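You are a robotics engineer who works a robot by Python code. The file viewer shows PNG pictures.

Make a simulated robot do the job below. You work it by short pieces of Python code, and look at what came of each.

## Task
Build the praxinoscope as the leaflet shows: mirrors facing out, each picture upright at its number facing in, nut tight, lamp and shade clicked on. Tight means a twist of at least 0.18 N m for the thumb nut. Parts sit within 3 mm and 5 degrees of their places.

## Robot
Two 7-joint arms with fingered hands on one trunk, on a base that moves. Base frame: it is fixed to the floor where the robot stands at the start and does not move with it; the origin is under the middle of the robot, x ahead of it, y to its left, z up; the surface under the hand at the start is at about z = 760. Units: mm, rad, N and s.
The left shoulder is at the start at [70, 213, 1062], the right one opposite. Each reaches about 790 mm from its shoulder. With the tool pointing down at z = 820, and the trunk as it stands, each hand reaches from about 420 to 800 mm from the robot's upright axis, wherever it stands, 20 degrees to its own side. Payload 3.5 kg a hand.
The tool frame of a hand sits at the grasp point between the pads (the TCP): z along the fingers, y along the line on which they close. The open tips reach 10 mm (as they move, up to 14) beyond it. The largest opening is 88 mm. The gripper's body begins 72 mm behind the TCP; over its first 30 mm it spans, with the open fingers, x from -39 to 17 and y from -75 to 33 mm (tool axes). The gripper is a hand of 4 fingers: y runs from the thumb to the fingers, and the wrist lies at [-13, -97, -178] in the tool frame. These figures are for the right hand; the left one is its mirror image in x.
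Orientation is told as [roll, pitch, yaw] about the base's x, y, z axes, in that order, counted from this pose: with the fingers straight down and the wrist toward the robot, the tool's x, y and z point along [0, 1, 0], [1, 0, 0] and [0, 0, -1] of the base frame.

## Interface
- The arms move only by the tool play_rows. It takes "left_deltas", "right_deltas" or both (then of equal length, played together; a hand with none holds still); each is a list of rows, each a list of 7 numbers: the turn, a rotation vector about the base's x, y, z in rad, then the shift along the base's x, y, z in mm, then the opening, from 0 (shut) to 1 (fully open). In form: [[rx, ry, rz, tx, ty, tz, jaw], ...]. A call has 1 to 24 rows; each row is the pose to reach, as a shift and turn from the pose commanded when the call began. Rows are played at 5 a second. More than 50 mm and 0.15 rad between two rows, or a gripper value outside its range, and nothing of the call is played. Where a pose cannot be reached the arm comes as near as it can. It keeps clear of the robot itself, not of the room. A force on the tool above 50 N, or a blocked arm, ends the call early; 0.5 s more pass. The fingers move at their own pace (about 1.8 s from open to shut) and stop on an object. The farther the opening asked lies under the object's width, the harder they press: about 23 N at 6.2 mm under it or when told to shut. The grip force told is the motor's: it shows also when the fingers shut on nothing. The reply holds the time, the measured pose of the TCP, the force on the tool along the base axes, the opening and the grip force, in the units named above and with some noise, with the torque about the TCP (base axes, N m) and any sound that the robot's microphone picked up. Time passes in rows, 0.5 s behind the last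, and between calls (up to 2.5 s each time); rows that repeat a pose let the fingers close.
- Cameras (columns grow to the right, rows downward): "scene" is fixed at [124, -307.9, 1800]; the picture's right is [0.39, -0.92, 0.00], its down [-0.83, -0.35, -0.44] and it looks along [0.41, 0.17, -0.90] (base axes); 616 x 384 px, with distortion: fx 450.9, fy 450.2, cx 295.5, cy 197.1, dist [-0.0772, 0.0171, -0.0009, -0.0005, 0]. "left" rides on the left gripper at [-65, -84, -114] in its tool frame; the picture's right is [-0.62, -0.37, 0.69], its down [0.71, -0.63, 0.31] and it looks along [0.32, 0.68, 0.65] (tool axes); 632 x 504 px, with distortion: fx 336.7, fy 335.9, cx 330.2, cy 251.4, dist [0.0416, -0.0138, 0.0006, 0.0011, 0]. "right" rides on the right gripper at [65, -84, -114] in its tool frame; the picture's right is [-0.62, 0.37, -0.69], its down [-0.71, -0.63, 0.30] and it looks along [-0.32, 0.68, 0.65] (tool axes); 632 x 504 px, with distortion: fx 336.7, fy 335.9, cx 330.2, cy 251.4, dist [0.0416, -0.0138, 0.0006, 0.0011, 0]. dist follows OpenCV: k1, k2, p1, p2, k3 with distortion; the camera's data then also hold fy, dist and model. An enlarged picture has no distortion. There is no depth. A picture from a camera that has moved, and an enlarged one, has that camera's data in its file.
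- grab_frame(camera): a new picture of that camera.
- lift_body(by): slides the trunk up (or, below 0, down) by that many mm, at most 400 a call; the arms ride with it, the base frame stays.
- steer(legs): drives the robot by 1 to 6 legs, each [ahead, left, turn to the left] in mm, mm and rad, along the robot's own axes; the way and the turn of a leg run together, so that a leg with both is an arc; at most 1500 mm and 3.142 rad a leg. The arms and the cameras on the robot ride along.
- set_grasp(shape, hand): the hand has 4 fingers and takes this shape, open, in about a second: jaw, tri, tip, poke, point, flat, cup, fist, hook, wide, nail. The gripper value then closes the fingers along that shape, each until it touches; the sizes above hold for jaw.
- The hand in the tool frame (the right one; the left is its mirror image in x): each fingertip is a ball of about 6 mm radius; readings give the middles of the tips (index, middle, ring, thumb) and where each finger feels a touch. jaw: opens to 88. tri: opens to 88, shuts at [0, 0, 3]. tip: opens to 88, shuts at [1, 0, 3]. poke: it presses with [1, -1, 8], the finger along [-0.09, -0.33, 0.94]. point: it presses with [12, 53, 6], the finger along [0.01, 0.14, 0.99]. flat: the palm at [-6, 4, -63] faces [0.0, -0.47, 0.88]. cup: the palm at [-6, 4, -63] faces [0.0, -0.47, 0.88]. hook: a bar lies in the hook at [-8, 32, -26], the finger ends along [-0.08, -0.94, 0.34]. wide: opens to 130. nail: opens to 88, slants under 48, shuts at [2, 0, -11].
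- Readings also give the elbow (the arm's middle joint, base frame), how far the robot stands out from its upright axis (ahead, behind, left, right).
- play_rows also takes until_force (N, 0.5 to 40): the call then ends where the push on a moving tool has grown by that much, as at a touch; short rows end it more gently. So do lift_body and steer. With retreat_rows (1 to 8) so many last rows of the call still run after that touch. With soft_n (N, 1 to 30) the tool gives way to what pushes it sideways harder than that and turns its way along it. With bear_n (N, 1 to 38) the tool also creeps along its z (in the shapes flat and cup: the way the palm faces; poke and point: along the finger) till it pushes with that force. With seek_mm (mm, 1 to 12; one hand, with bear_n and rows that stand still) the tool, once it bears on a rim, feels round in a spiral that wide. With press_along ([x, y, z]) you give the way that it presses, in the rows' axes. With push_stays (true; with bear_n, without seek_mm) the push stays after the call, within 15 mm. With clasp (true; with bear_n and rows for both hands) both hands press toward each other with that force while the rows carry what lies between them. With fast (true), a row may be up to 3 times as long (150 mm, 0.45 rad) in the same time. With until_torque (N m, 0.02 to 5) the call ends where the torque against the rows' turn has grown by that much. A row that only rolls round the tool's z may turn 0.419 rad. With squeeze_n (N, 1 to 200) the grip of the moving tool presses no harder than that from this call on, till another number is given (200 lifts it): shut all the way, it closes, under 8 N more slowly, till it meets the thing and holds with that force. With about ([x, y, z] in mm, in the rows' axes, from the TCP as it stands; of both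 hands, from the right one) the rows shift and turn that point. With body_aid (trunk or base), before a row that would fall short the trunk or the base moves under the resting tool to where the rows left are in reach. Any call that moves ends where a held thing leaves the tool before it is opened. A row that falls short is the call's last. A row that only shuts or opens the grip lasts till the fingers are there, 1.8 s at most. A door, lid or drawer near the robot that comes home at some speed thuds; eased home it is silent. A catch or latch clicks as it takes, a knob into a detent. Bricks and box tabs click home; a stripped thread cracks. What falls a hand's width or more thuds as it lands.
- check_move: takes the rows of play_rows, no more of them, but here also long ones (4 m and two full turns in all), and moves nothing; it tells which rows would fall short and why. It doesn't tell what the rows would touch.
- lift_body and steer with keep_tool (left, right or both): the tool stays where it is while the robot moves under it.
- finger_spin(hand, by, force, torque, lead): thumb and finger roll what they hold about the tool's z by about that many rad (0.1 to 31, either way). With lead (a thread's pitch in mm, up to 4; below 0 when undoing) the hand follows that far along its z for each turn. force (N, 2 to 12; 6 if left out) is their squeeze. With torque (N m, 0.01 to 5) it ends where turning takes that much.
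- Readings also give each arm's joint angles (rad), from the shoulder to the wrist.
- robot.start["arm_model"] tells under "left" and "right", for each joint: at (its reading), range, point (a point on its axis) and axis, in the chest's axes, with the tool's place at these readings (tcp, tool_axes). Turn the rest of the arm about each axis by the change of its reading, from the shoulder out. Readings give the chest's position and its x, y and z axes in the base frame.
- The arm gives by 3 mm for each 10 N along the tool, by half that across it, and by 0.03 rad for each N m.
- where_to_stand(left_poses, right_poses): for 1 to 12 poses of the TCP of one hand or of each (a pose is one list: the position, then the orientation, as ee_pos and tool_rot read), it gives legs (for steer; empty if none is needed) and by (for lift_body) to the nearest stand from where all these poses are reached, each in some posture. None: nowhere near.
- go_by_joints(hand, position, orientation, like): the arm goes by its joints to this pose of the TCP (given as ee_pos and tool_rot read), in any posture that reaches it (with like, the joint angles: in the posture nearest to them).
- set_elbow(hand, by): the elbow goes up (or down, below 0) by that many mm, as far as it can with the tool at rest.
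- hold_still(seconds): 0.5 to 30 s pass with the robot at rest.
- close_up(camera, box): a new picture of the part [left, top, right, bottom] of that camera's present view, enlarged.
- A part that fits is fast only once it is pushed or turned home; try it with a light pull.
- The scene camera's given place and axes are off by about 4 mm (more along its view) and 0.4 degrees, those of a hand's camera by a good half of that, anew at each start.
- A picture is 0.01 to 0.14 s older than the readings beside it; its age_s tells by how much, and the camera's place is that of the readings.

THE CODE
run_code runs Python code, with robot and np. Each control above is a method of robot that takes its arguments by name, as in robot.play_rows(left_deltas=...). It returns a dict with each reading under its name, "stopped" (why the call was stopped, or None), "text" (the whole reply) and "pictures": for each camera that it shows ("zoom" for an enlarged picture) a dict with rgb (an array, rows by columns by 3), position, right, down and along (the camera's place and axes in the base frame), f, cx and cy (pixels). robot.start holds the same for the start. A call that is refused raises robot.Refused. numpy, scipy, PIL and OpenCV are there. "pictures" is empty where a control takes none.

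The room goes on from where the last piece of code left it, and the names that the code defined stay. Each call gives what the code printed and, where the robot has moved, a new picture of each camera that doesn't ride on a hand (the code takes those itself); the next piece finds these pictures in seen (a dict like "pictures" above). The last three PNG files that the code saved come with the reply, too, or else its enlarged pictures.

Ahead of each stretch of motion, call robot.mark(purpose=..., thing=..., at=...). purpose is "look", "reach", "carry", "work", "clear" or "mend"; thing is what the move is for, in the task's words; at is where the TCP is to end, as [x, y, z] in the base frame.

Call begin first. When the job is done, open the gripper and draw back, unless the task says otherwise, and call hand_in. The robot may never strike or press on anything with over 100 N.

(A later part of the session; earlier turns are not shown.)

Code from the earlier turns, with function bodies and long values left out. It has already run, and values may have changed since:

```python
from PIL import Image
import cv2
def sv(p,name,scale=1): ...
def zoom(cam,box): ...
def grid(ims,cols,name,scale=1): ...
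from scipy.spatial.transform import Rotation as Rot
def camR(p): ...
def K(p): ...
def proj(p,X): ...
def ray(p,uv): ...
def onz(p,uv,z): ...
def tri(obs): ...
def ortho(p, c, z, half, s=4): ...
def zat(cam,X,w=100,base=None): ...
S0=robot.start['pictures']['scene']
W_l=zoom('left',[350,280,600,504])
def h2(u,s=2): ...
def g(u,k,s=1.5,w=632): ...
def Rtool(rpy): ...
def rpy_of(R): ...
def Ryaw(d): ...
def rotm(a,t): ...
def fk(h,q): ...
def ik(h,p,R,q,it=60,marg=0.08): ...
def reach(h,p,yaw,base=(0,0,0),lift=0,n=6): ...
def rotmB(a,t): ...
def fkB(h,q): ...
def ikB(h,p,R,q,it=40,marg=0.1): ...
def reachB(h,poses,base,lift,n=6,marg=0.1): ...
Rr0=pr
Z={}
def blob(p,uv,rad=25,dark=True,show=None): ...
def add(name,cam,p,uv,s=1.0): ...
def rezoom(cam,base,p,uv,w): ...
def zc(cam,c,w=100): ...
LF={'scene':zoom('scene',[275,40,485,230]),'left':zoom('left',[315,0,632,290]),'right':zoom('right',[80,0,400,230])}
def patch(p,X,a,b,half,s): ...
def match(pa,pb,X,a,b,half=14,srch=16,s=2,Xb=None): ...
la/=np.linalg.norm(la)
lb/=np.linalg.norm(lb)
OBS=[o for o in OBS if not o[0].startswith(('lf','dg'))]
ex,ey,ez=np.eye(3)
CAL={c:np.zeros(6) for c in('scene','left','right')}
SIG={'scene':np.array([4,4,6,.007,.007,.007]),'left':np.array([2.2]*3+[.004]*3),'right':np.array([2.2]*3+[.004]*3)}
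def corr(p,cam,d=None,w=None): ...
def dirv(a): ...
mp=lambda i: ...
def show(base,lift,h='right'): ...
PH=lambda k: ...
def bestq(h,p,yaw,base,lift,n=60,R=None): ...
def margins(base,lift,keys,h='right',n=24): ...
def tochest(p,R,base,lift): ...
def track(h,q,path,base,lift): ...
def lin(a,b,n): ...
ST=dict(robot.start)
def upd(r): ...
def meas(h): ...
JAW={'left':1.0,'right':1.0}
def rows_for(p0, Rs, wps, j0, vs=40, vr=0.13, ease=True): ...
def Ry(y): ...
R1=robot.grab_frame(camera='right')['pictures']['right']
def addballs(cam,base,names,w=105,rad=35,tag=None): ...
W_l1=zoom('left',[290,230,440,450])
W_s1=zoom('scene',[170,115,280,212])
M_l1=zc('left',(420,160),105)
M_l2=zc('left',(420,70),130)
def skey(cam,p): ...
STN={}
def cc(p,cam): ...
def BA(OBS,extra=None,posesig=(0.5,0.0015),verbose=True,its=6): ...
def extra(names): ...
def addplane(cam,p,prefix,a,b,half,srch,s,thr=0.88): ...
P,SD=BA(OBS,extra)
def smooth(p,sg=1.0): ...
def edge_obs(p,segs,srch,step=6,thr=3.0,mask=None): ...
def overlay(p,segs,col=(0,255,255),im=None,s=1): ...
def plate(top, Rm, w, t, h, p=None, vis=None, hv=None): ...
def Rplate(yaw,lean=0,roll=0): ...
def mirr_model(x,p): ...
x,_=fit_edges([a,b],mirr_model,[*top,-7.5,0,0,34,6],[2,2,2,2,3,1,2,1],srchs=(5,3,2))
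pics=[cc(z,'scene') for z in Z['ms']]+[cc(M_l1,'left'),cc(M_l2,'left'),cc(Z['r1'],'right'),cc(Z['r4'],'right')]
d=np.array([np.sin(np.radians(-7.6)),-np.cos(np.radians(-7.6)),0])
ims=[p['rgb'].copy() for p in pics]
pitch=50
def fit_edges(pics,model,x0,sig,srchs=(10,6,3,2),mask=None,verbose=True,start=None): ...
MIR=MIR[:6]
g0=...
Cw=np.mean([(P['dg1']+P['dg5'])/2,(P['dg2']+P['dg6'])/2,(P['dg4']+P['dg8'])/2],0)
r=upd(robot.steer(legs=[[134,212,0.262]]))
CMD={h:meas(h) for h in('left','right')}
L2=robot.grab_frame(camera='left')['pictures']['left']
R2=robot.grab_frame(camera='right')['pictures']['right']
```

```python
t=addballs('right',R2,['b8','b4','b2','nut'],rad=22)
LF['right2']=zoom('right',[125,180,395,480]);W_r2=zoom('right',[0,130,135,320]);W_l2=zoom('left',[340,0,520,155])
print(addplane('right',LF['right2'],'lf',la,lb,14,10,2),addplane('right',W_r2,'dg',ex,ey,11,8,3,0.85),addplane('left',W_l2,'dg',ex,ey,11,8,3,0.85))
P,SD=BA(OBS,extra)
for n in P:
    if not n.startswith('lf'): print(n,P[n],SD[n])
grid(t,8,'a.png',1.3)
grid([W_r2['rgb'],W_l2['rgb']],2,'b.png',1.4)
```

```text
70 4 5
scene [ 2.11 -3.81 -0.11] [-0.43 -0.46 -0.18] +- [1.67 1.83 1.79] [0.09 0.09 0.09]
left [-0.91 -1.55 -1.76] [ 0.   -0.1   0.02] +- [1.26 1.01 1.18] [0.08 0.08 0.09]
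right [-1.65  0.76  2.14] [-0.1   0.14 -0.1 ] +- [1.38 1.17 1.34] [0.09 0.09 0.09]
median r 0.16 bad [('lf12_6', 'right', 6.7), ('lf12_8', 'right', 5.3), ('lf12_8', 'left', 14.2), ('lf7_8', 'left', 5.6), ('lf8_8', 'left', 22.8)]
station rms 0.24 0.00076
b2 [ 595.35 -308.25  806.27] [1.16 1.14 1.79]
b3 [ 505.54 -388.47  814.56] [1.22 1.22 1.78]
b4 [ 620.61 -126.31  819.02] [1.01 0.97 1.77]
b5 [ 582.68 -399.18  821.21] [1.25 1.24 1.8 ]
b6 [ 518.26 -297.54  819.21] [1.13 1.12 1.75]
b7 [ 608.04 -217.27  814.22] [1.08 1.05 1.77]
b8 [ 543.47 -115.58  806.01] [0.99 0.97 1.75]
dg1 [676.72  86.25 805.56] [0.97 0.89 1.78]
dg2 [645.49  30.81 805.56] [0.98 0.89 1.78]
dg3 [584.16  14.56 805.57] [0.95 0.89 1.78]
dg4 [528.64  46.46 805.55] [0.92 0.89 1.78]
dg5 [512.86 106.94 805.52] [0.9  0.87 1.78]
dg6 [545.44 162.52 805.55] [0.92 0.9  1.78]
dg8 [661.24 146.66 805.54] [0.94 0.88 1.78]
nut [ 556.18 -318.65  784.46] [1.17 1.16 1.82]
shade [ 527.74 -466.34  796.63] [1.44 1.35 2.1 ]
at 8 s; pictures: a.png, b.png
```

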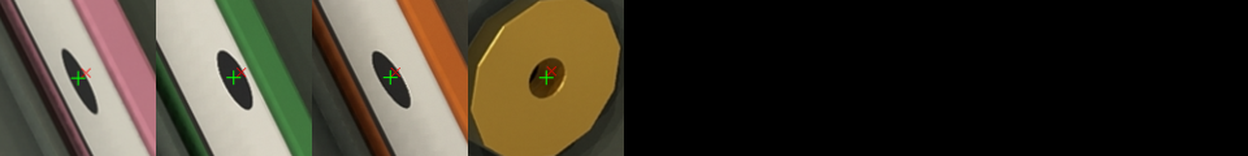

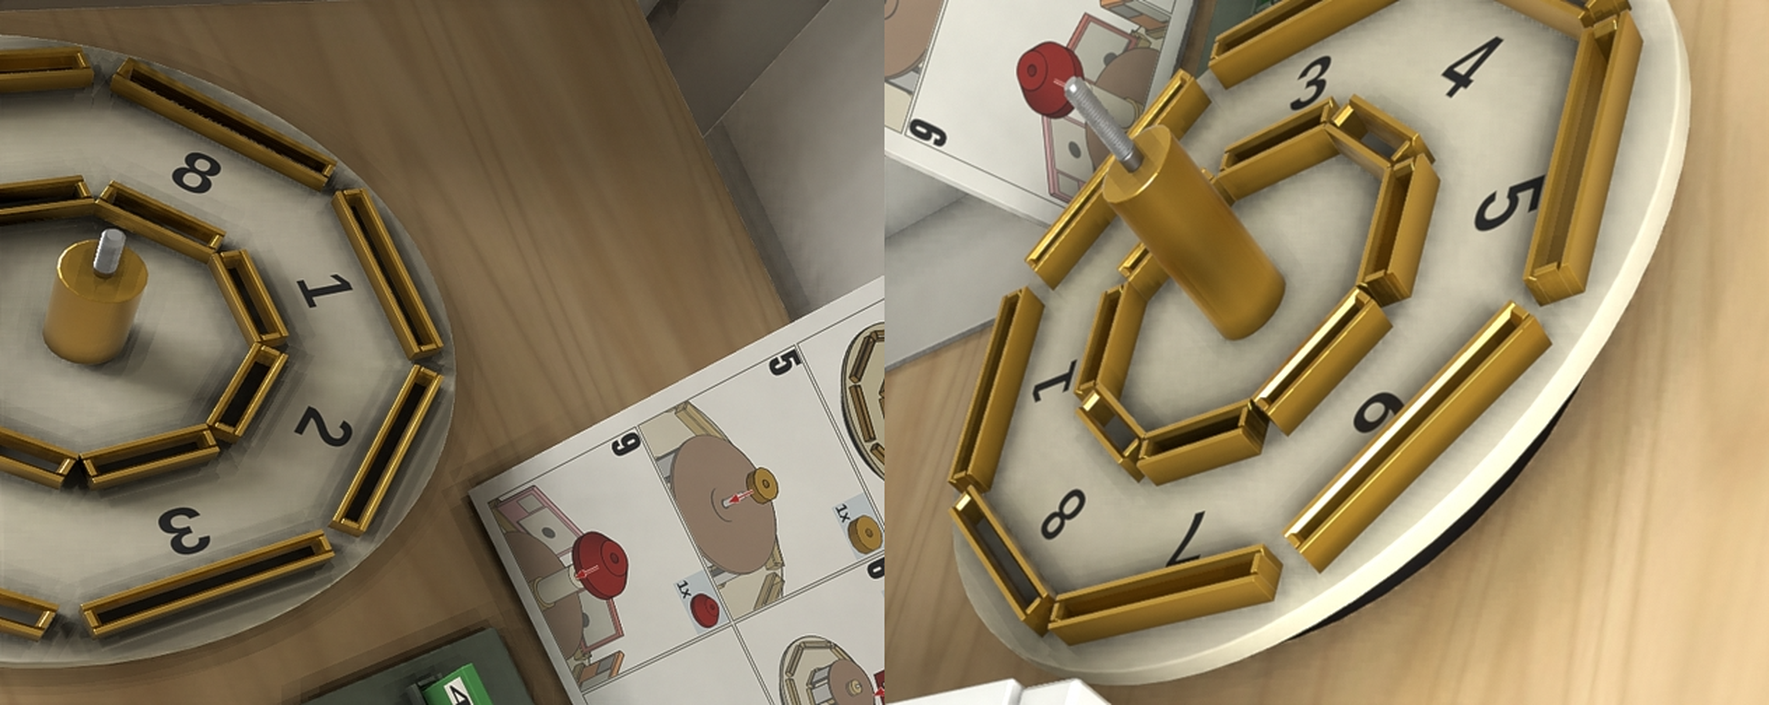

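```python
def d3(a): return np.array([*dirv(a),0.])
def slot_segs(c,ph,r,L,T,H,p,top=False):
    n=d3(ph);u=d3(ph+90);o=c+n*r;S=[]
    for a in(-1,1):
        m=o+n*a*T/2;seen=(p['position']-m)@(n*a)>0
        z=0 if seen else H
        S.append((m-u*L*.45+ez*z,m+u*L*.45+ez*z,n*a))
    for a in(-1,1):
        m=o+u*a*L/2;seen=(p['position']-m)@(u*a)>0
        S.append((m-n*T*.4+ez*(0 if seen else H),m+n*T*.4+ez*(0 if seen else H)) if r>80 else None)
    return S
def wheel_model(x,p):
    S=[]
    for k in range(8):
        S+=slot_segs(x[:3],x[3]-45*k,x[4],x[6],x[8],x[9],p)+slot_segs(x[:3],x[3]-45*k,x[5],x[7],x[8],x[9],p)
    return S
WP=[(W_l,'left'),(W_s1,'scene'),(W_r2,'right'),(W_l2,'left'),(W_l1,'left'),(Z['l2'],'left'),(Z['l1'],'left')]
pics=[cc(*w) for w in WP]
WH,_=fit_edges(pics,wheel_model,[595,96.7,805.5,-7.6,53,106,38.6,77,11,11],[1,1,1,1,1,1,0,1,1,1.5],srchs=(6,4,2,2))
grid([overlay(p,wheel_model(WH,p)) for p in pics[:6]],3,'a.png')
```

```text
fit [595.38  96.64 805.33  -7.92  52.9  105.91  38.6   77.11  12.21   9.44] sd [0.04 0.03 0.09 0.04 0.03 0.04 0.16 0.09 0.19] n 1143 med 0.13
at 8 s; pictures: a.png
```

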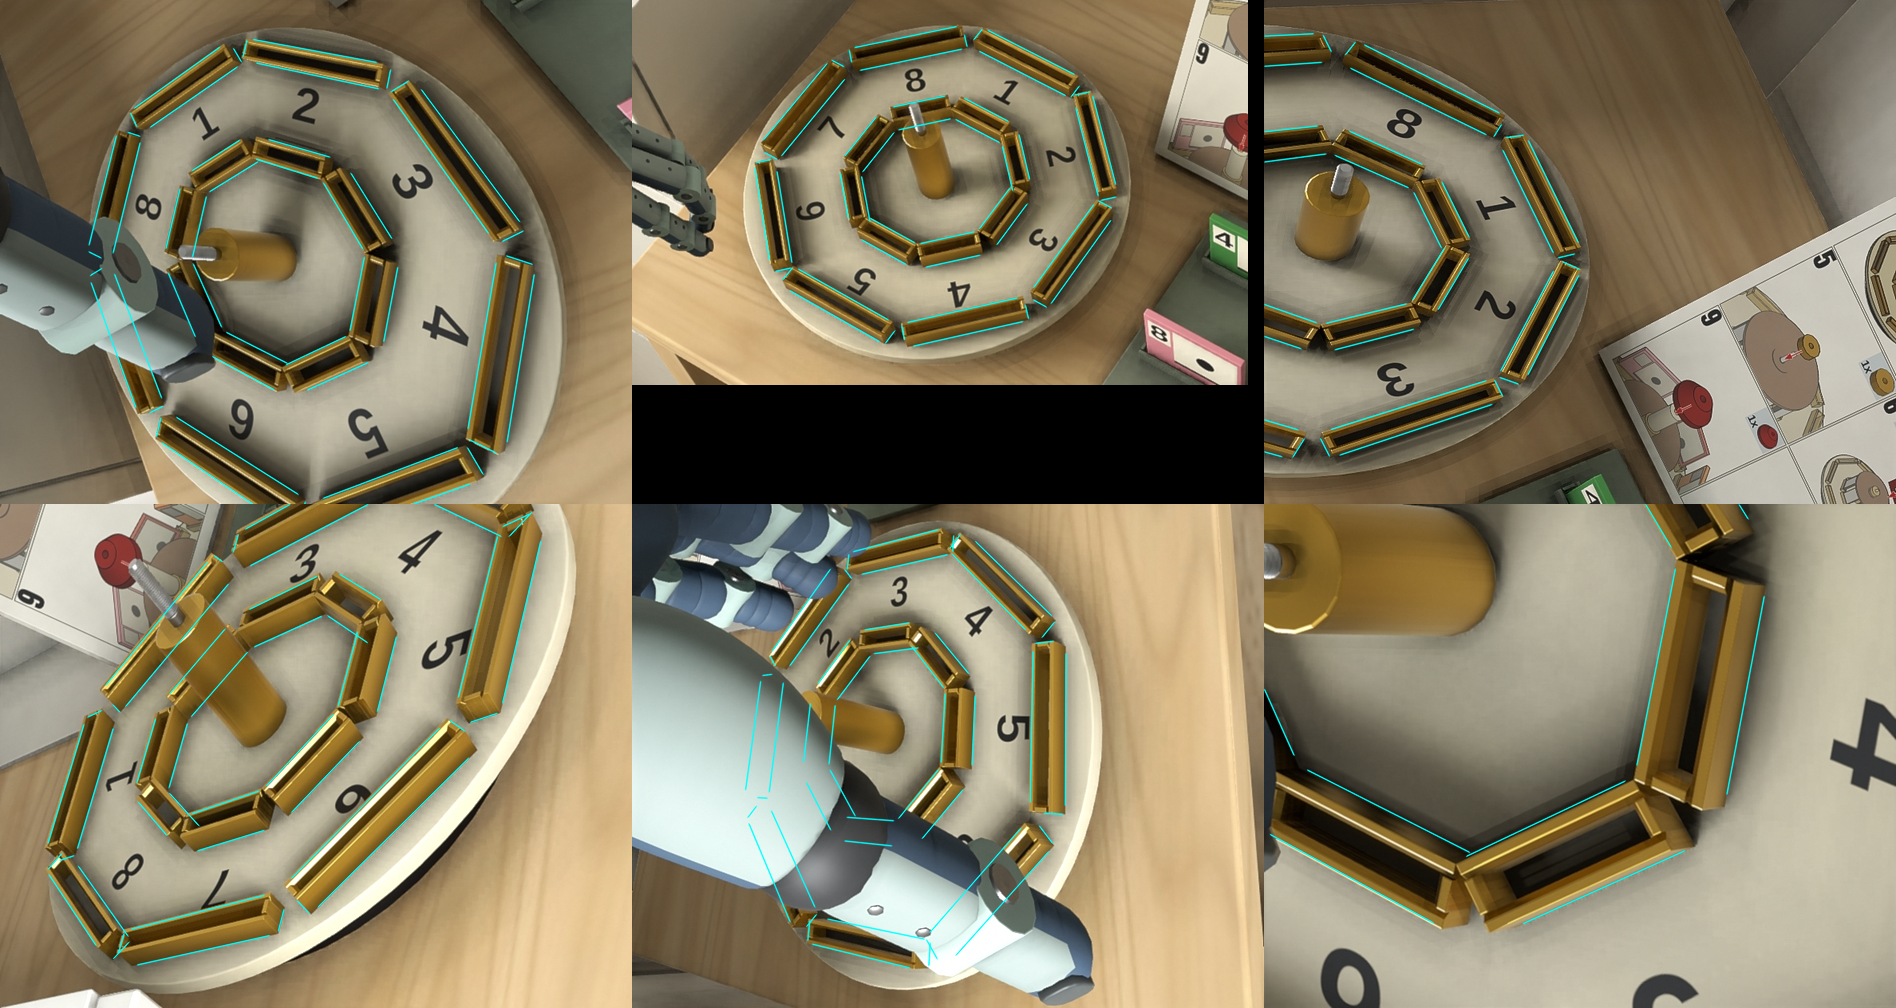

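```python
robot.mark(purpose='reach',thing='first mirror',at=[455,-76,822])
r=upd(robot.set_grasp(shape='tri',hand='right')); print(ST['right_fingertips'],ST['right_grip_width'],ST['right_ee_pos'],ST['right_tool_rot'])
def sync(h):
    p,R=meas(h);CMD[h]=(p,R)
def show(h='right'):
    print(h,'t',ST['time_s'],'pos',ST[h+'_ee_pos'],'rot',np.degrees(ST[h+'_tool_rot']),'F',ST[h+'_contact_force'],'T',ST[h+'_torque'],'w',ST[h+'_grip_width'],'gf',ST[h+'_grasp_force'],'q',ST[h+'_joint angles'])
KNOWN=('time_s','left_','right_','trunk travel','robot x, y','stands out','chest ','left joints','right joints')
def notes(r):
    o=[l for l in r['text'].split('\n') if not l.startswith(KNOWN) or 'touch' in l or 'mean' in l]
    if o or r['stopped']: print('  >>',r['stopped'],o)
def check(h,wps,**k):
    p0,Rs=CMD[h];rows=rows_for(p0,Rs,wps,JAW[h],**k)
    if len(rows)>24: rows=[rows[i] for i in np.unique(np.round(np.linspace(0,len(rows)-1,24)).astype(int))]
    r=robot.check_move(**{h+'_deltas':rows}); return r['text'].split('\n'+h+' fingertips')[0]
print(check('right',[([455,-76,850],Ry(-8),0.3),([455,-76,821],Ry(-8),0.3),([455,-76,850],Ry(-8),0.3),([500,-20,915],Ry(10),0.3),([563,55,915],Ry(37),0.3),([563,55,856],Ry(37),0.3)]))
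```

```text
[[6.9, 49.8, 1.9], [-7.0, 49.7, 2.2], [-21.1, -7.0, -42.8], [0.5, -49.8, 1.1]] 86.4 [538.6, -129.8, 1293.8] [0.001, 0.001, 0.263]
right hand would fall short: row 7, 8, 9, 10, 11, 12, 13 (row 7: joint 4 at its end (1 is at the shoulder); short by 35.0 mm and 0.035 rad; another posture of the arm reaches the last pose; with body_aid the robot looks for a place from which the rows are in reach)
at 9 s; pictures: scene
```

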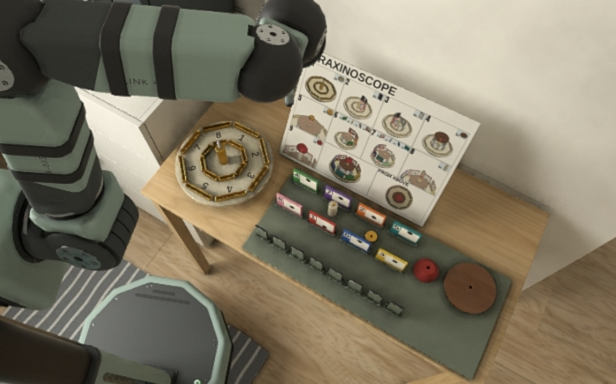

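```python
from scipy.interpolate import CubicSpline,PchipInterpolator
def curve(h,wps,vs=45,vr=0.14):
    # smooth path through (p,yaw,jaw) from the commanded pose; returns dense waypoints (p,R,jaw)
    p0,Rs=CMD[h];y0=YAW[h]
    A=np.array([[*p0,y0,JAW[h]]]+[[*w[0],w[1],w[2]] for w in wps],float)
    dl=np.maximum(np.linalg.norm(np.diff(A[:,:3],axis=0),axis=1)/vs,np.abs(np.radians(np.diff(A[:,3])))/vr);t=np.r_[0,np.cumsum(np.maximum(dl,1e-3))]
    tt=np.linspace(0,t[-1],400);B=PchipInterpolator(t,A)(tt)
    s=np.r_[0,np.cumsum(np.maximum(np.linalg.norm(np.diff(B[:,:3],axis=0),axis=1)/vs,np.abs(np.radians(np.diff(B[:,3])))/vr)+1e-9)]
    # ease in and out
    n=int(np.ceil(s[-1]+0.9));v=np.ones(n)
    if n>2: v[0]=0.6;v[-1]=0.5
    ss=np.cumsum(v)/v.sum()*s[-1]
    Q=np.array([np.interp(ss,s,B[:,i]) for i in range(5)]).T
    return [(q[:3],Ry(q[3]),float(np.clip(q[4],0,1)),q[3]) for q in Q]
YAW={'right':15.0,'left':-45.0}
CMD['right']=(np.array([538.7,-128.4,1293.9]),Ry(15.0))
def torows(h,pts):
    p0,Rs=CMD[h]
    return [[*map(float,Rot.from_matrix(w[1]@Rs.T).as_rotvec()),*map(float,np.array(w[0])-p0),float(w[2])] for w in pts]
def chk(h,pts):
    rows=torows(h,pts)
    if len(rows)>24: rows=[rows[i] for i in np.unique(np.round(np.linspace(0,len(rows)-1,24)).astype(int))]
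    r=robot.check_move(**{h+'_deltas':rows}); return r['text'].split('\n'+h+' fingertips')[0]
def play(h,pts,quiet=False,**kw):
    r=None
    for i in range(0,len(pts),24):
        part=pts[i:i+24];r=upd(robot.play_rows(**{h+'_deltas':torows(h,part)},**kw));JAW[h]=part[-1][2]
        if r['stopped']: 
            sync(h);notes(r);show(h);return r
        CMD[h]=(np.array(part[-1][0],float),part[-1][1])
        if len(part[-1])>3: YAW[h]=part[-1][3]
        notes(r)
    if not quiet: show(h)
    return r
for via in ([540,-170,1000],[560,-190,1020]):
  pts=curve('right',[(via,0,0.6),([480,-105,885],-8,0.35),([455.2,-75.9,850],-8,0.3)])
  print(len(pts),chk('right',pts+[([455,-76,821],Ry(-8),.3),([455,-76,845],Ry(-8),.3),([500,-30,895],Ry(10),.3),([563,55,895],Ry(37),.3),([563,55,856],Ry(37),.3)]))
```

```text
12 every row is in reach
13 every row is in reach
at 9 s; pictures: scene
```

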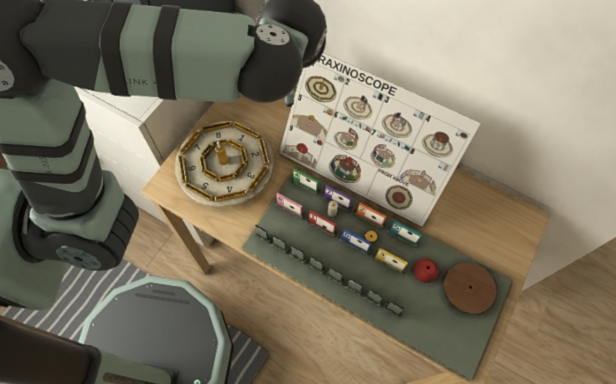

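```python
pts=curve('right',[([540,-170,1000],0,0.6),([480,-105,885],-8,0.35),([455.2,-75.9,850],-8,0.3)])
robot.mark(purpose='reach',thing='first mirror',at=[455,-76,821])
r=play('right',pts); print(ST['right_fingertips'],ST['right_elbow'])
def grab(cam): return robot.grab_frame(camera=cam)['pictures'][cam]
R3=grab('right');sv(R3,'a.png',1.6)
z1=zat('right',[455,-76,815],200,R3);z2=zat('scene',[450,-76,860],110,S0)
grid([overlay(cc(z1,'right'),mirr_model(MIR[0]+[0,0,-.8,0,0,0,0,0],cc(z1,'right'))),z2['rgb']],2,'b.png',1.4)
```

```text
right t 11.8 pos [454.1, -76.8, 848.5] rot [ 0.11  0.4  -7.79] F [0.3, 0.5, -0.5] T [0.0, -0.01, -0.06] w 25.7 gf 0.1 q [1.977, 1.058, -0.552, 2.368, -1.019, 0.874, -1.408]
[[7.0, 17.8, 2.9], [-6.9, 18.1, 2.6], [-21.4, -5.9, -47.1], [0.1, -19.3, 2.6]] [424.2, -182.5, 1266.7]
at 12 s; pictures: scene, a.png, b.png
```

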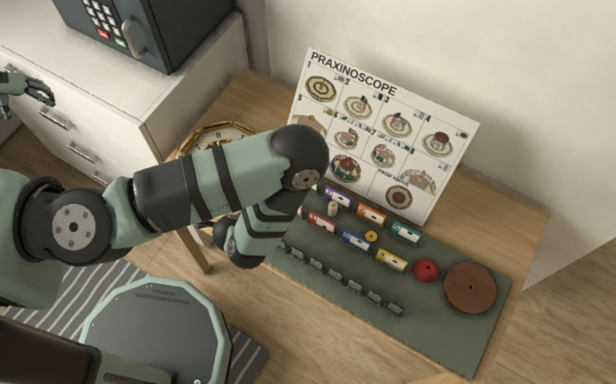

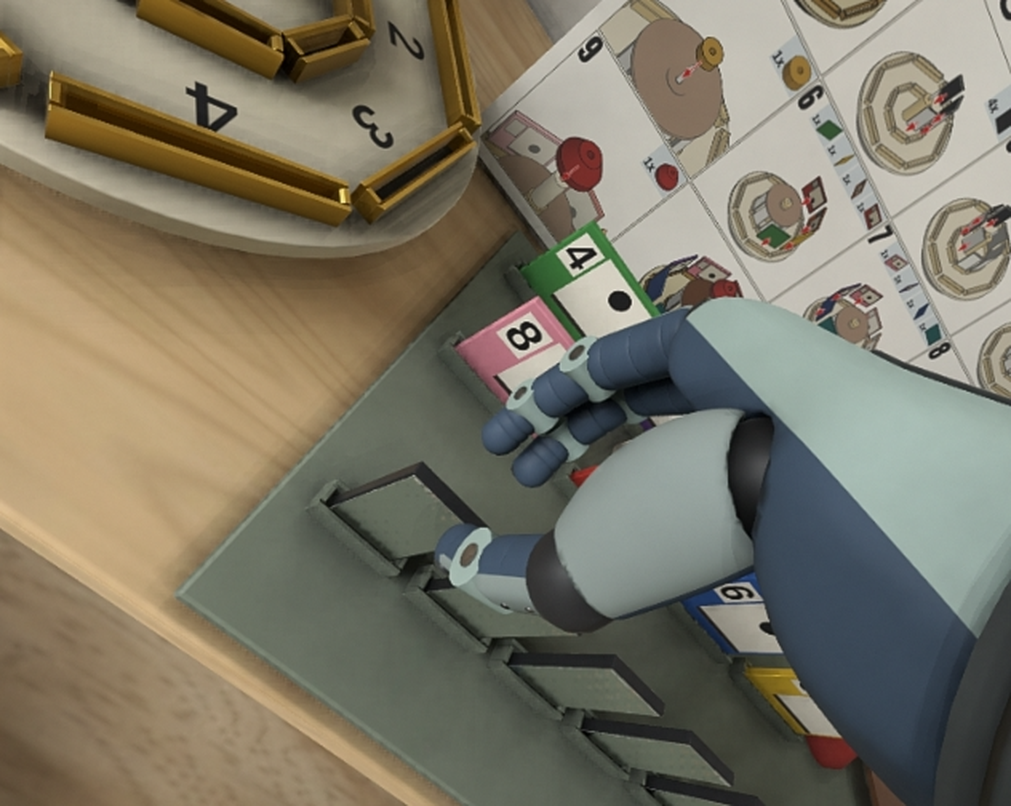

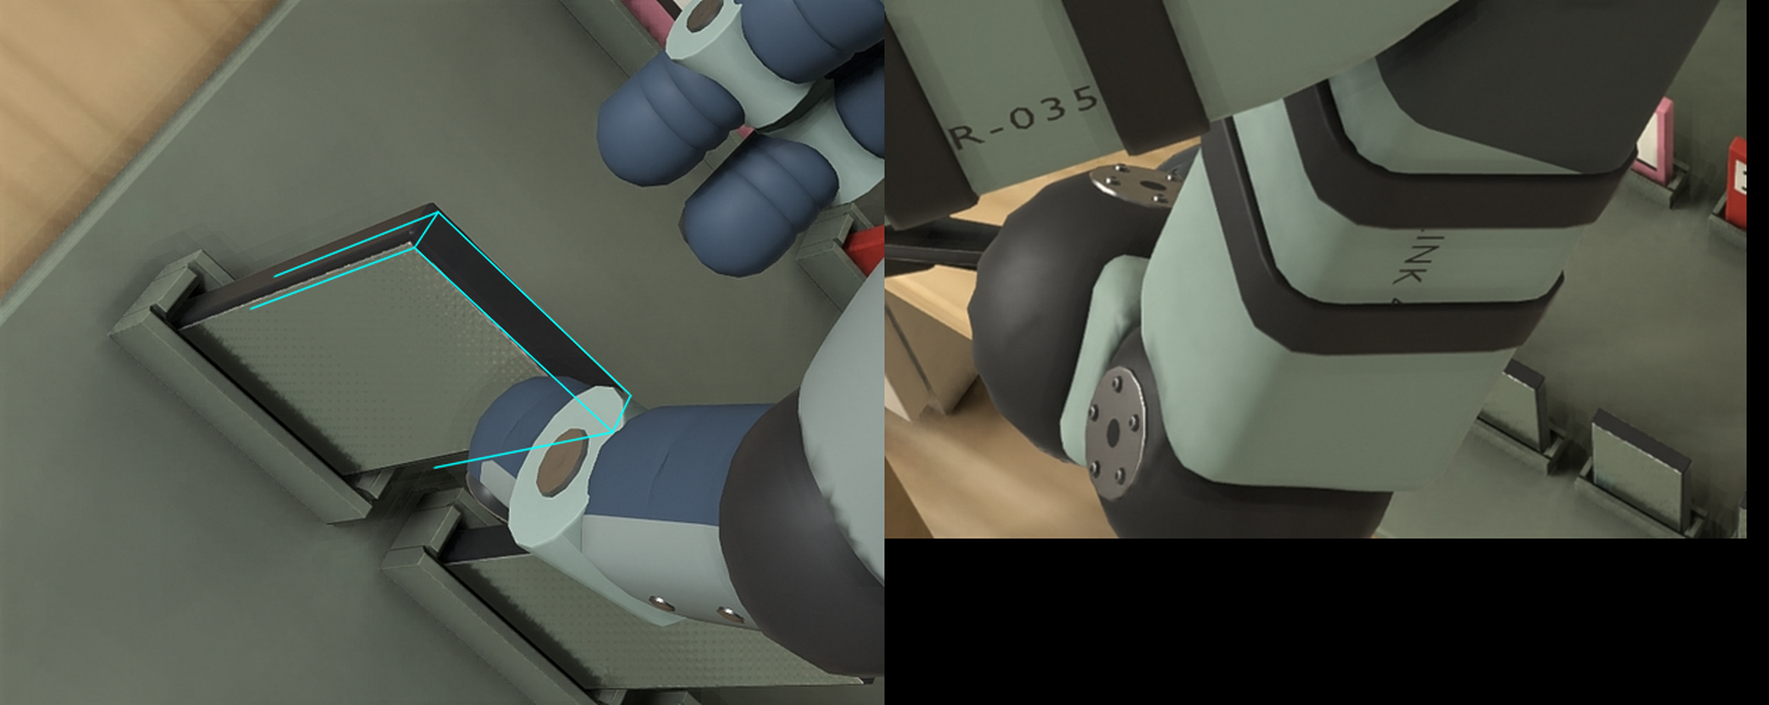

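```python
t=addballs('right',R3,['b4'],rad=55)
LF['right3']=zoom('right',[300,0,632,250]);W_r3=zoom('right',[10,0,310,170])
print(addplane('right',LF['right3'],'lf',la,lb,14,8,2),addplane('right',W_r3,'dg',ex,ey,9,5,3,0.85))
P,SD=BA(OBS,extra)
# hand mask from the known finger places (tool frame)
MOUNT=[]
def toolpose(p,cam='right'):
    Rm=np.array([[-0.62,0.37,-0.69],[-0.71,-0.63,0.30],[-0.32,0.68,0.65]]) if not MOUNT else MOUNT[1]
    tm=np.array([65,-84,-114.]) if not MOUNT else MOUNT[0]
    U,_,Vt=np.linalg.svd(Rm);Rm=U@Vt
    Rt=camR(p).T@Rm; return p['position']-Rt@tm,Rt
LOG=[(Rr0,robot.start['right_ee_pos'],robot.start['right_tool_rot']),(R1,[326.8,-457.2,1294.4],[0.003,0.003,0]),(R2,[539.0,-127.0,1294.0],[-0.003,0.003,0.26]),(R3,ST['right_ee_pos'],ST['right_tool_rot'])]
for p,e,ro in LOG:
    Rt=Rtool(ro);print(Rt.T@(p['position']-e),(camR(p)@Rt).ravel()*100)
z1b=zat('right',[434,-224,815],200,R3)
pics=[cc(z,'scene') for z in Z['ms']]+[cc(M_l1,'left'),cc(M_l2,'left'),cc(Z['r1'],'right'),cc(Z['r4'],'right'),cc(z1,'right'),cc(z1b,'right')]
for i in(0,2,3,4):
    xi,_=fit_edges(pics,mirr_model,MIR[i]-[0,0,.8,0,0,0,0,0],[1,1,1,1,1,.3,.5,.3],srchs=(7,4,2))
a=cc(z1,'right');im=a['rgb'].copy();tp,tR=toolpose(R3)
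for f in ST['right_fingertips']:
    X=tp+tR@f;a2=corr(z1,'right');u=proj(a2,X)[0];cv2.circle(im,tuple(np.round(u).astype(int)),int(6*a['f']/np.linalg.norm(X-a['position'])),(0,255,0),1)
Image.fromarray(im).resize((1264,1008),Image.LANCZOS).save('a.png')
```

```text
38 3
scene [ 3.53 -4.01 -0.1 ] [-0.43 -0.56 -0.16] +- [1.5  1.76 1.63] [0.09 0.07 0.08]
left [-1.13 -1.55 -1.86] [-0.05 -0.11  0.04] +- [1.21 0.99 1.17] [0.08 0.08 0.08]
right [-1.24  0.98  2.83] [-0.08  0.07 -0.04] +- [1.25 1.03 1.24] [0.08 0.07 0.08]
median r 0.18 bad [('lf12_6', 'right', 6.7), ('lf12_8', 'right', 5.3), ('lf12_8', 'left', 14.3), ('lf7_8', 'left', 5.7), ('lf8_8', 'left', 22.9)]
station rms 0.31 0.0009
[  64.75  -85.05 -115.05] [-61.84  36.69 -69.49 -71.49 -62.98  30.37 -32.62  68.47  65.18]
[  64.24  -84.44 -113.85] [-61.91  36.68 -69.44 -71.42 -63.06  30.37 -32.65  68.39  65.24]
[  62.55  -85.44 -114.83] [-61.87  37.23 -69.18 -71.66 -62.84  30.27 -32.2   68.31  65.55]
[  63.72  -83.38 -115.69] [-61.85  36.81 -69.42 -71.52 -62.97  30.34 -32.55  68.42  65.27]
fit [455.32 -75.48 830.29  -7.     0.17   0.23  30.77   5.29] sd [0.12 0.14 0.22 0.27 0.32 0.25 0.17 0.07] n 170 med 0.18
fit [ 441.59 -174.77  830.17   -7.25   -0.02    0.07   31.27    5.16] sd [0.09 0.2  0.2  0.25 0.23 0.26 0.27 0.07] n 207 med 0.11
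fit [ 434.57 -223.93  830.59   -7.67   -0.08    0.12   30.91    5.14] sd [0.07 0.13 0.16 0.2  0.19 0.24 0.23 0.07] n 223 med 0.11
fit [ 427.65 -273.25  830.86   -7.53   -0.17   -0.05   31.28    5.07] sd [0.07 0.08 0.16 0.17 0.2  0.22 0.14 0.05] n 238 med 0.1
at 12 s; pictures: a.png
```

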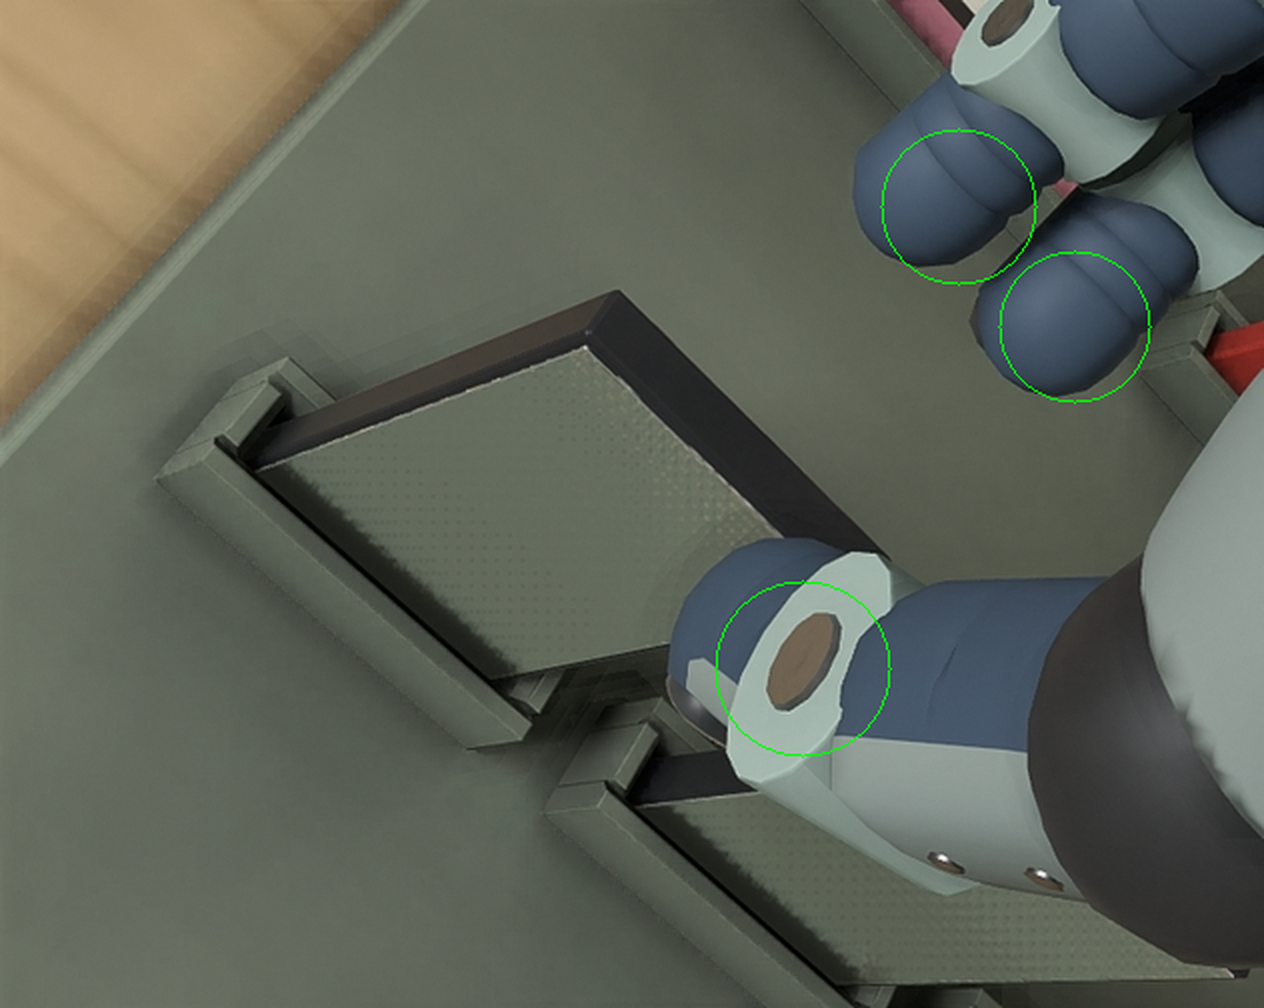

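```python
MOUNT[:]=[np.array([64.6,-84.4,-114.4]),np.array([[-.6186,.3675,-.6945],[-.7148,-.630,.3036],[-.326,.6843,.6523]])]
FIX=[]
tp,tR=toolpose(z1)
for f,u in zip(ST['right_fingertips'][:2],[(928,192),(1045,322)]): FIX.append(('right',z1,tp+tR@np.array(f),h2(u),4.0))
import inspect
src=inspect.getsource(BA) if False else None
_BA0=BA
PRI={}
def BA(OBS,extra=None,posesig=(0.45,0.0012),verbose=True,its=6):
    by={}
    for o in OBS: by.setdefault(o[0],[]).append(o)
    names=[n for n in sorted(by) if len({tuple(np.round(o[2]['position']/20)) for o in by[n]})>1]; idx={n:i for i,n in enumerate(names)}
    pics={}
    for n in names:
      for o in by[n]:
        e=pics.setdefault(id(o[2]),[o[1],o[2],[],[],[]]); e[2].append(idx[n]);e[3].append(o[3]);e[4].append(o[4])
    pics=list(pics.values()); cams=list(CAL)
    st=sorted({skey(e[0],e[1]) for e in pics if e[0]!='scene'}); sti={k:i for i,k in enumerate(st)}
    X=np.array([tri([(cc(o[2],o[1]),o[3]) for o in by[n]])[0] for n in names])
    n0=18+6*len(st); sig=np.r_[np.concatenate([SIG[c] for c in cams]),np.tile([posesig[0]]*3+[posesig[1]]*3,len(st))]
    x=np.r_[np.concatenate([CAL[c] for c in cams]),np.concatenate([STN.get(k,np.zeros(6)) for k in st]),X.ravel()]
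    eps=np.array([.01]*3+[1e-5]*3)
    for it in range(its):
        H=np.zeros((len(x),len(x)));gv=np.zeros(len(x));H[np.arange(n0),np.arange(n0)]=1/sig**2;gv[:n0]=x[:n0]/sig**2
        X=x[n0:].reshape(-1,3);allr=[];bad=[]
        for cam,p,ii,uv,s in pics:
            k=6*cams.index(cam);j=18+6*sti[skey(cam,p)] if cam!='scene' else None
            d=x[k:k+6];w=x[j:j+6] if j else None;Xi=X[ii];s=np.array(s)[:,None]
            q=corr(p,cam,d,w);u0=proj(q,Xi);r=(u0-np.array(uv))/s
            cols=list(range(k,k+6));Js=[(proj(corr(p,cam,d+eps*np.eye(6)[a],w),Xi)-u0)/eps[a]/s for a in range(6)]
            if j: cols+=list(range(j,j+6));Js+=[(proj(corr(p,cam,d,w+eps*np.eye(6)[a]),Xi)-u0)/eps[a]/s for a in range(6)]
            Js+=[(proj(q,Xi+.01*np.eye(3)[a])-u0)/.01/s for a in range(3)];Js=np.stack(Js,2)
            for m,i in enumerate(ii):
                c=cols+list(range(n0+3*i,n0+3*i+3));wt=1/np.sqrt(1+(r[m]@r[m])/6) if it<2 else 1/(1+(r[m]@r[m])/9)
                H[np.ix_(c,c)]+=wt*Js[m].T@Js[m];gv[c]+=wt*Js[m].T@r[m]
                if np.linalg.norm(r[m])>5: bad.append((names[i],cam,round(float(np.linalg.norm(r[m])),1)))
            allr.append(r)
        fr=[]
        for cam,p,Xf,uv,s in FIX:
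            k=6*cams.index(cam);d=x[k:k+6];u0=proj(corr(p,cam,d),Xf)[0];r=(u0-uv)/s;fr.append(r)
            J=np.stack([(proj(corr(p,cam,d+eps*np.eye(6)[a]),Xf)[0]-u0)/eps[a]/s for a in range(6)],1);H[k:k+6,k:k+6]+=J.T@J;gv[k:k+6]+=J.T@r
        if extra:
            for grp,sg in extra(names):
                c=[n0+3*idx[n]+2 for n in grp];M=(np.eye(len(c))-1/len(c))/sg**2;H[np.ix_(c,c)]+=M;gv[c]+=M@x[c]
        x=x-np.linalg.solve(H,gv)
    sd=np.sqrt(np.diag(np.linalg.inv(H)))
    for k,c in enumerate(cams):
        CAL[c]=x[6*k:6*k+6]
        if verbose: print(c,CAL[c][:3],np.degrees(CAL[c][3:]),'+-',sd[6*k:6*k+3],np.degrees(sd[6*k+3:6*k+6]))
    for k,i in sti.items(): STN[k]=x[18+6*i:24+6*i]
    if verbose:
        print('median r',np.median(np.abs(np.concatenate(allr))).round(2),'bad',[b for b in bad if not b[0].startswith('lf')][:12],'fix',np.ravel(fr)); a=np.array([STN[k] for k in st]); print('station rms',a[:,:3].std().round(2),a[:,3:].std().round(5))
    X=x[n0:].reshape(-1,3)
    return {n:X[i] for n,i in idx.items()},{n:sd[n0+3*i:n0+3*i+3] for n,i in idx.items()}
P,SD=BA(OBS,extra)
MP=[(z,'scene') for z in Z['ms']]+[(M_l1,'left'),(M_l2,'left'),(Z['r1'],'right'),(Z['r4'],'right'),(z1,'right'),(z1b,'right')]
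def refit_mirrors(ids=range(8),verbose=False):
    pics=[cc(*m) for m in MP];dz=P['b8']-refit_mirrors.b8;refit_mirrors.b8=P['b8'].copy()
    for i in ids:
        x0=MIR[i].copy();x0[:3]+=dz;x0[3:]=[-7.9,0,0,31.1,5.15]
        MIR[i],_=fit_edges(pics,mirr_model,x0,[1,1,1,.5,.5,.2,0,0],srchs=(7,4,2),verbose=verbose)
refit_mirrors.b8=np.array([543.24,-115.4,806.8])
refit_mirrors();print(np.array(MIR))
def refit_wheel():
    global WH
    x0=WH.copy();x0[:3]=np.mean([(P['dg1']+P['dg5'])/2,(P['dg2']+P['dg6'])/2,(P['dg4']+P['dg8'])/2],0)
    WH,_=fit_edges([cc(*w) for w in WP],wheel_model,x0,[1,1,1,1,1,1,0,1,1,1.5],srchs=(5,3,2))
WP.append((W_r3,'right'));refit_wheel()
print('tool by camera',toolpose(R3)[0],np.degrees(rpy_of(toolpose(R3)[1])),STN[skey('right',R3)]*[1,1,1,57,57,57])
```

```text
scene [ 4.14 -4.19 -1.15] [-0.43 -0.56 -0.18] +- [1.39 1.56 1.13] [0.08 0.07 0.07]
left [-1.47 -2.26 -2.24] [-0.06 -0.11  0.04] +- [0.76 0.7  0.97] [0.07 0.07 0.07]
right [-0.16  1.28  2.68] [-0.08  0.06 -0.06] +- [0.45 0.45 1.1 ] [0.07 0.06 0.06]
median r 0.17 bad [] fix [ 0.24  0.84  0.25 -0.43]
station rms 0.31 0.00081
[[ 455.34  -76.    830.98   -7.11    0.14    0.01   31.1     5.15]
 [ 448.48 -125.5   831.2    -7.26    0.15    0.01   31.1     5.15]
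 [ 441.66 -175.38  830.81   -7.44   -0.01    0.01   31.1     5.15]
 [ 434.67 -224.54  831.24   -7.52   -0.06    0.02   31.1     5.15]
 [ 427.84 -273.88  831.27   -7.59    0.06    0.03   31.1     5.15]
 [ 421.04 -323.59  831.15   -7.65    0.01   -0.01   31.1     5.15]
 [ 414.61 -372.59  830.4    -7.94    0.07   -0.01   31.1     5.15]
 [ 407.65 -422.11  830.59   -7.63    0.12    0.01   31.1     5.15]]
fit [595.65  96.71 806.13  -7.93  53.03 105.96  38.6   77.13  12.38   9.24] sd [0.04 0.04 0.07 0.03 0.03 0.04 0.14 0.08 0.15] n 1286 med 0.12
tool by camera [454.99 -77.74 849.74] [ 0.12  0.43 -7.76] [ 0.03 -0.5  -0.38 -0.    0.01 -0.1 ]
at 12 s; pictures: none, as the robot has not moved
```

```python
def est(p):
    tp,tR=toolpose(p);w=STN.get(skey('right',p))
    if w is not None: tp=tp+w[:3];tR=Rot.from_rotvec(w[3:]).as_matrix()@tR
    return tp,tR
def rebase(p):
    CMD['right']=est(p)
def touches():
    return [l for l in ST['text'].split('\n') if 'touch' in l]
rebase(R3)
g_=MIR[0][:3].copy();zt=g_[2]-10
pts=[([*g_[:2],838],Ry(-7.9),0.25,-7.9),([*g_[:2],826],Ry(-7.9),0.2,-7.9),([*g_[:2],zt],Ry(-7.9),0.18,-7.9),([*g_[:2],zt],Ry(-7.9),0.0,-7.9)]
r=play('right',pts,squeeze_n=15);print(r['text'])
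R4=grab('right');z1=zat('right',[455,-76,800],200,R4)
print(est(R4)[0],np.degrees(rpy_of(est(R4)[1])))
a=cc(z1,'right');Image.fromarray(overlay(a,mirr_model(MIR[0],a),s=2)).save('a.png')
```

```text
>> None ['right_touch: [[6.1, 0.6, 3.8], [-7.6, 1.1, 2.9], -, [0.5, -3.7, 2.2]]']
right t 14.7 pos [454.6, -75.8, 822.0] rot [ 0.   -0.23 -7.85] F [1.4, 0.6, -0.1] T [-0.01, -0.05, 0.0] w 0.1 gf 15.2 q [1.799, 1.175, -0.325, 2.286, -0.981, 0.894, -1.478]
time_s: 14.7
left_ee_pos: [451.4, 480.1, 1010.7]
left_tool_rot: [0.001, -0.002, -0.785]
left_contact_force: [0.4, -0.3, 0.7]
left_torque: [0.0, 0.01, -0.01]
left_grip_width: 87.5
left_grasp_force: 0.1
left_shape: jaw
left_fingertips: [[-4.5, 48.6, 2.0], [9.7, 49.1, 3.3], [23.5, 50.4, -0.4], [-0.2, -50.7, 1.3]]
left_joint angles: [2.51, 0.695, 0.246, 2.295, 0.072, -0.04, -1.349]
left_elbow: [221.9, 669.4, 1406.3]
right_ee_pos: [454.6, -75.8, 822.0]
right_tool_rot: [0.0, -0.004, -0.137]
right_contact_force: [1.4, 0.6, -0.1]
right_torque: [-0.01, -0.05, 0.0]
right_grip_width: 0.1
right_grasp_force: 15.2
right_shape: tri
right_fingertips: [[6.3, 4.1, 4.1], [-6.9, 5.3, 2.9], [-21.6, -6.2, -53.0], [0.0, -7.5, 1.8]]
right_touch: [[6.1, 0.6, 3.8], [-7.6, 1.1, 2.9], -, [0.5, -3.7, 2.2]]
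right_joint angles: [1.799, 1.175, -0.325, 2.286, -0.981, 0.894, -1.478]
right_elbow: [405.7, -201.6, 1233.3]
right joints allow a turn about the tool's z of: [0.349, -3.491]
trunk travel left (down, up): [-800.0, 40.0]
robot x, y, heading: [105.5, 223.4, 0.259]
stands out: [455.0, 265.0, 470.0, 565.0]
chest position: [107.8, 226.9, 1237.5]
chest axes: [[0.9659, 0.2588, -0.0022], [-0.2588, 0.9659, 0.0007], [0.0023, -0.0001, 1.0]]
[452.95 -75.18 822.44] [ 0.09 -0.3  -7.81]
at 15 s; pictures: scene, a.png
```

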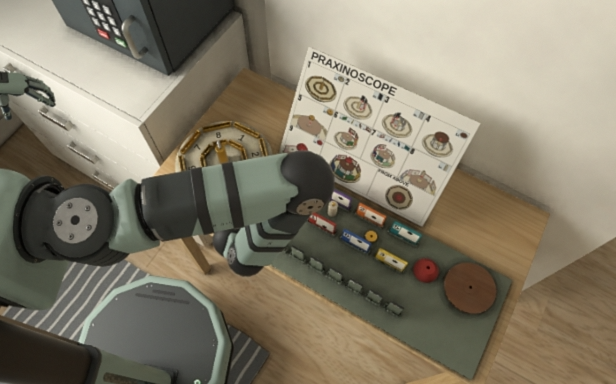

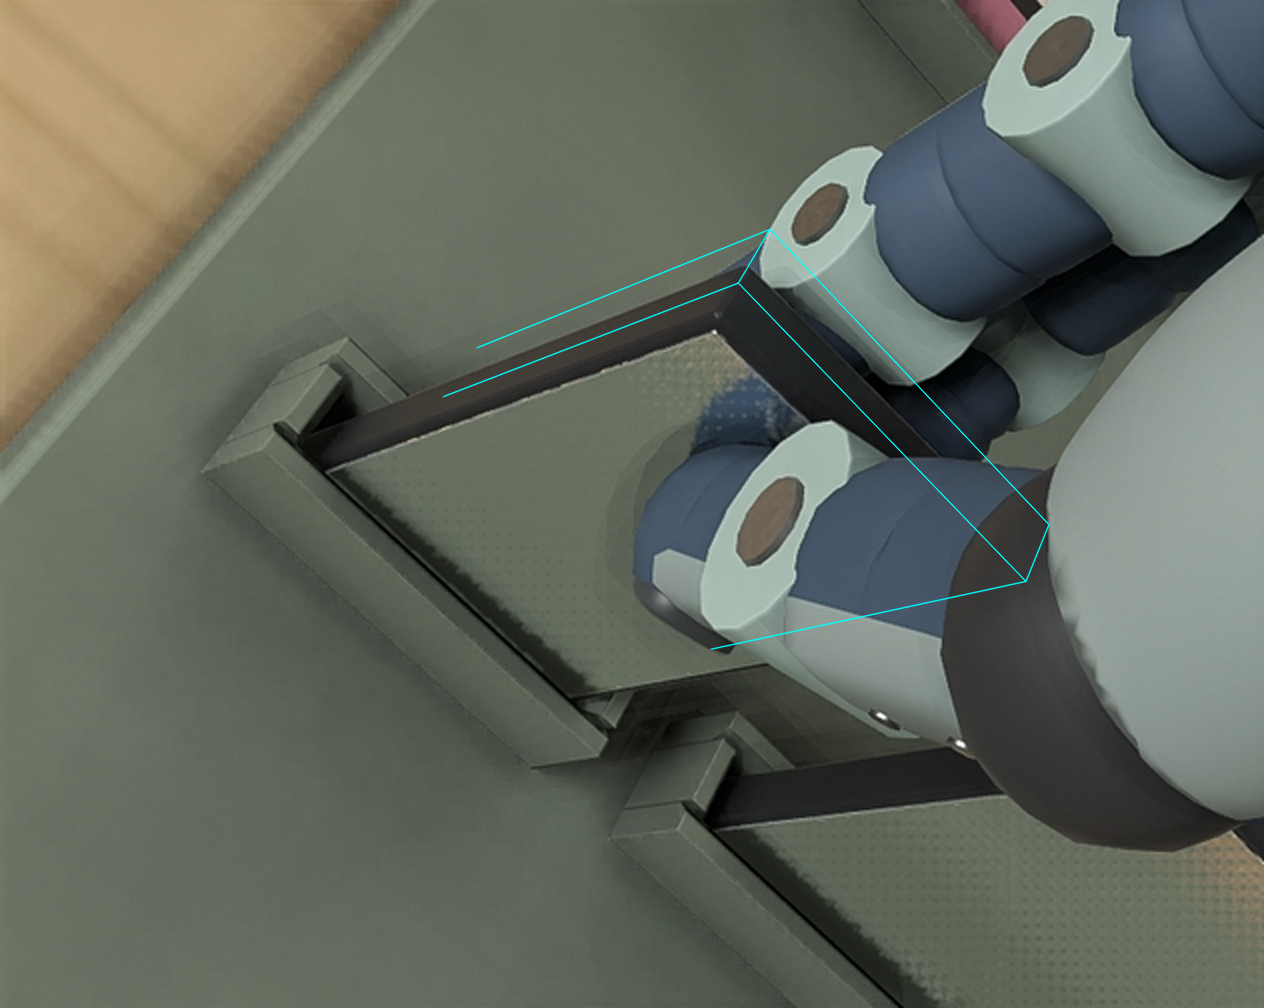

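```python
def slot(k,outer=False):
    ph=WH[3]-45*(k-1); return WH[:3]+d3(ph)*(WH[5] if outer else WH[4]),ph
def wrap(a,c): return (a-c+180)%360-180+c
s,ph=slot(4);yw=wrap(ph+180,40)
p0=CMD['right'][0]
tgt=np.array([*s[:2],875.])
pts=[(p0+[0,0,7],Ry(-7.9),0,-7.9),(p0+[0,0,20],Ry(-7.9),0,-7.9)]
sv_=CMD['right'];CMD['right']=(pts[-1][0],pts[-1][1]);JAW['right']=0
pts+=curve('right',[([480,-45,880],2,0),([535,38,888],30,0),(tgt,yw,0)],vs=35);CMD['right']=sv_
print(len(pts),chk('right',pts))
robot.mark(purpose='carry',thing='mirror to slot 4',at=[*s[:2],856])
r=play('right',pts);print(ST['right_fingertips'])
R5=grab('right');print(est(R5)[0],np.degrees(rpy_of(est(R5)[1])))
z1=zat('right',[*s[:2],840],200,R5);sv(R5,'a.png',1.5);sv(z1,'b.png',2)
zl=zat('left',[*s[:2],840],105);zs=zat('scene',[*s[:2],840],100,S0);grid([zl['rgb'],zs['rgb']],2,'c.png',1.4)
```

```text
10 every row is in reach
  >> None ['right_touch: [[5.6, 1.7, 3.5], [-7.2, 2.0, 3.1], -, [-0.8, -4.1, 2.1]]']
right t 17.2 pos [551.7, 66.2, 875.5] rot [-0.11 -0.52 37.18] F [-1.0, 1.0, 0.6] T [0.02, -0.02, -0.01] w 0.1 gf 15.2 q [2.053, 0.454, -0.335, 2.21, -0.714, 0.532, -1.187]
[[5.6, 4.7, 4.2], [-6.9, 5.3, 2.9], [-21.0, -3.8, -55.1], [-1.2, -7.5, 1.3]]
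[550.39  66.04 876.67] [-0.02 -0.3  37.16]
at 17 s; pictures: scene, a.png, b.png, c.png
```

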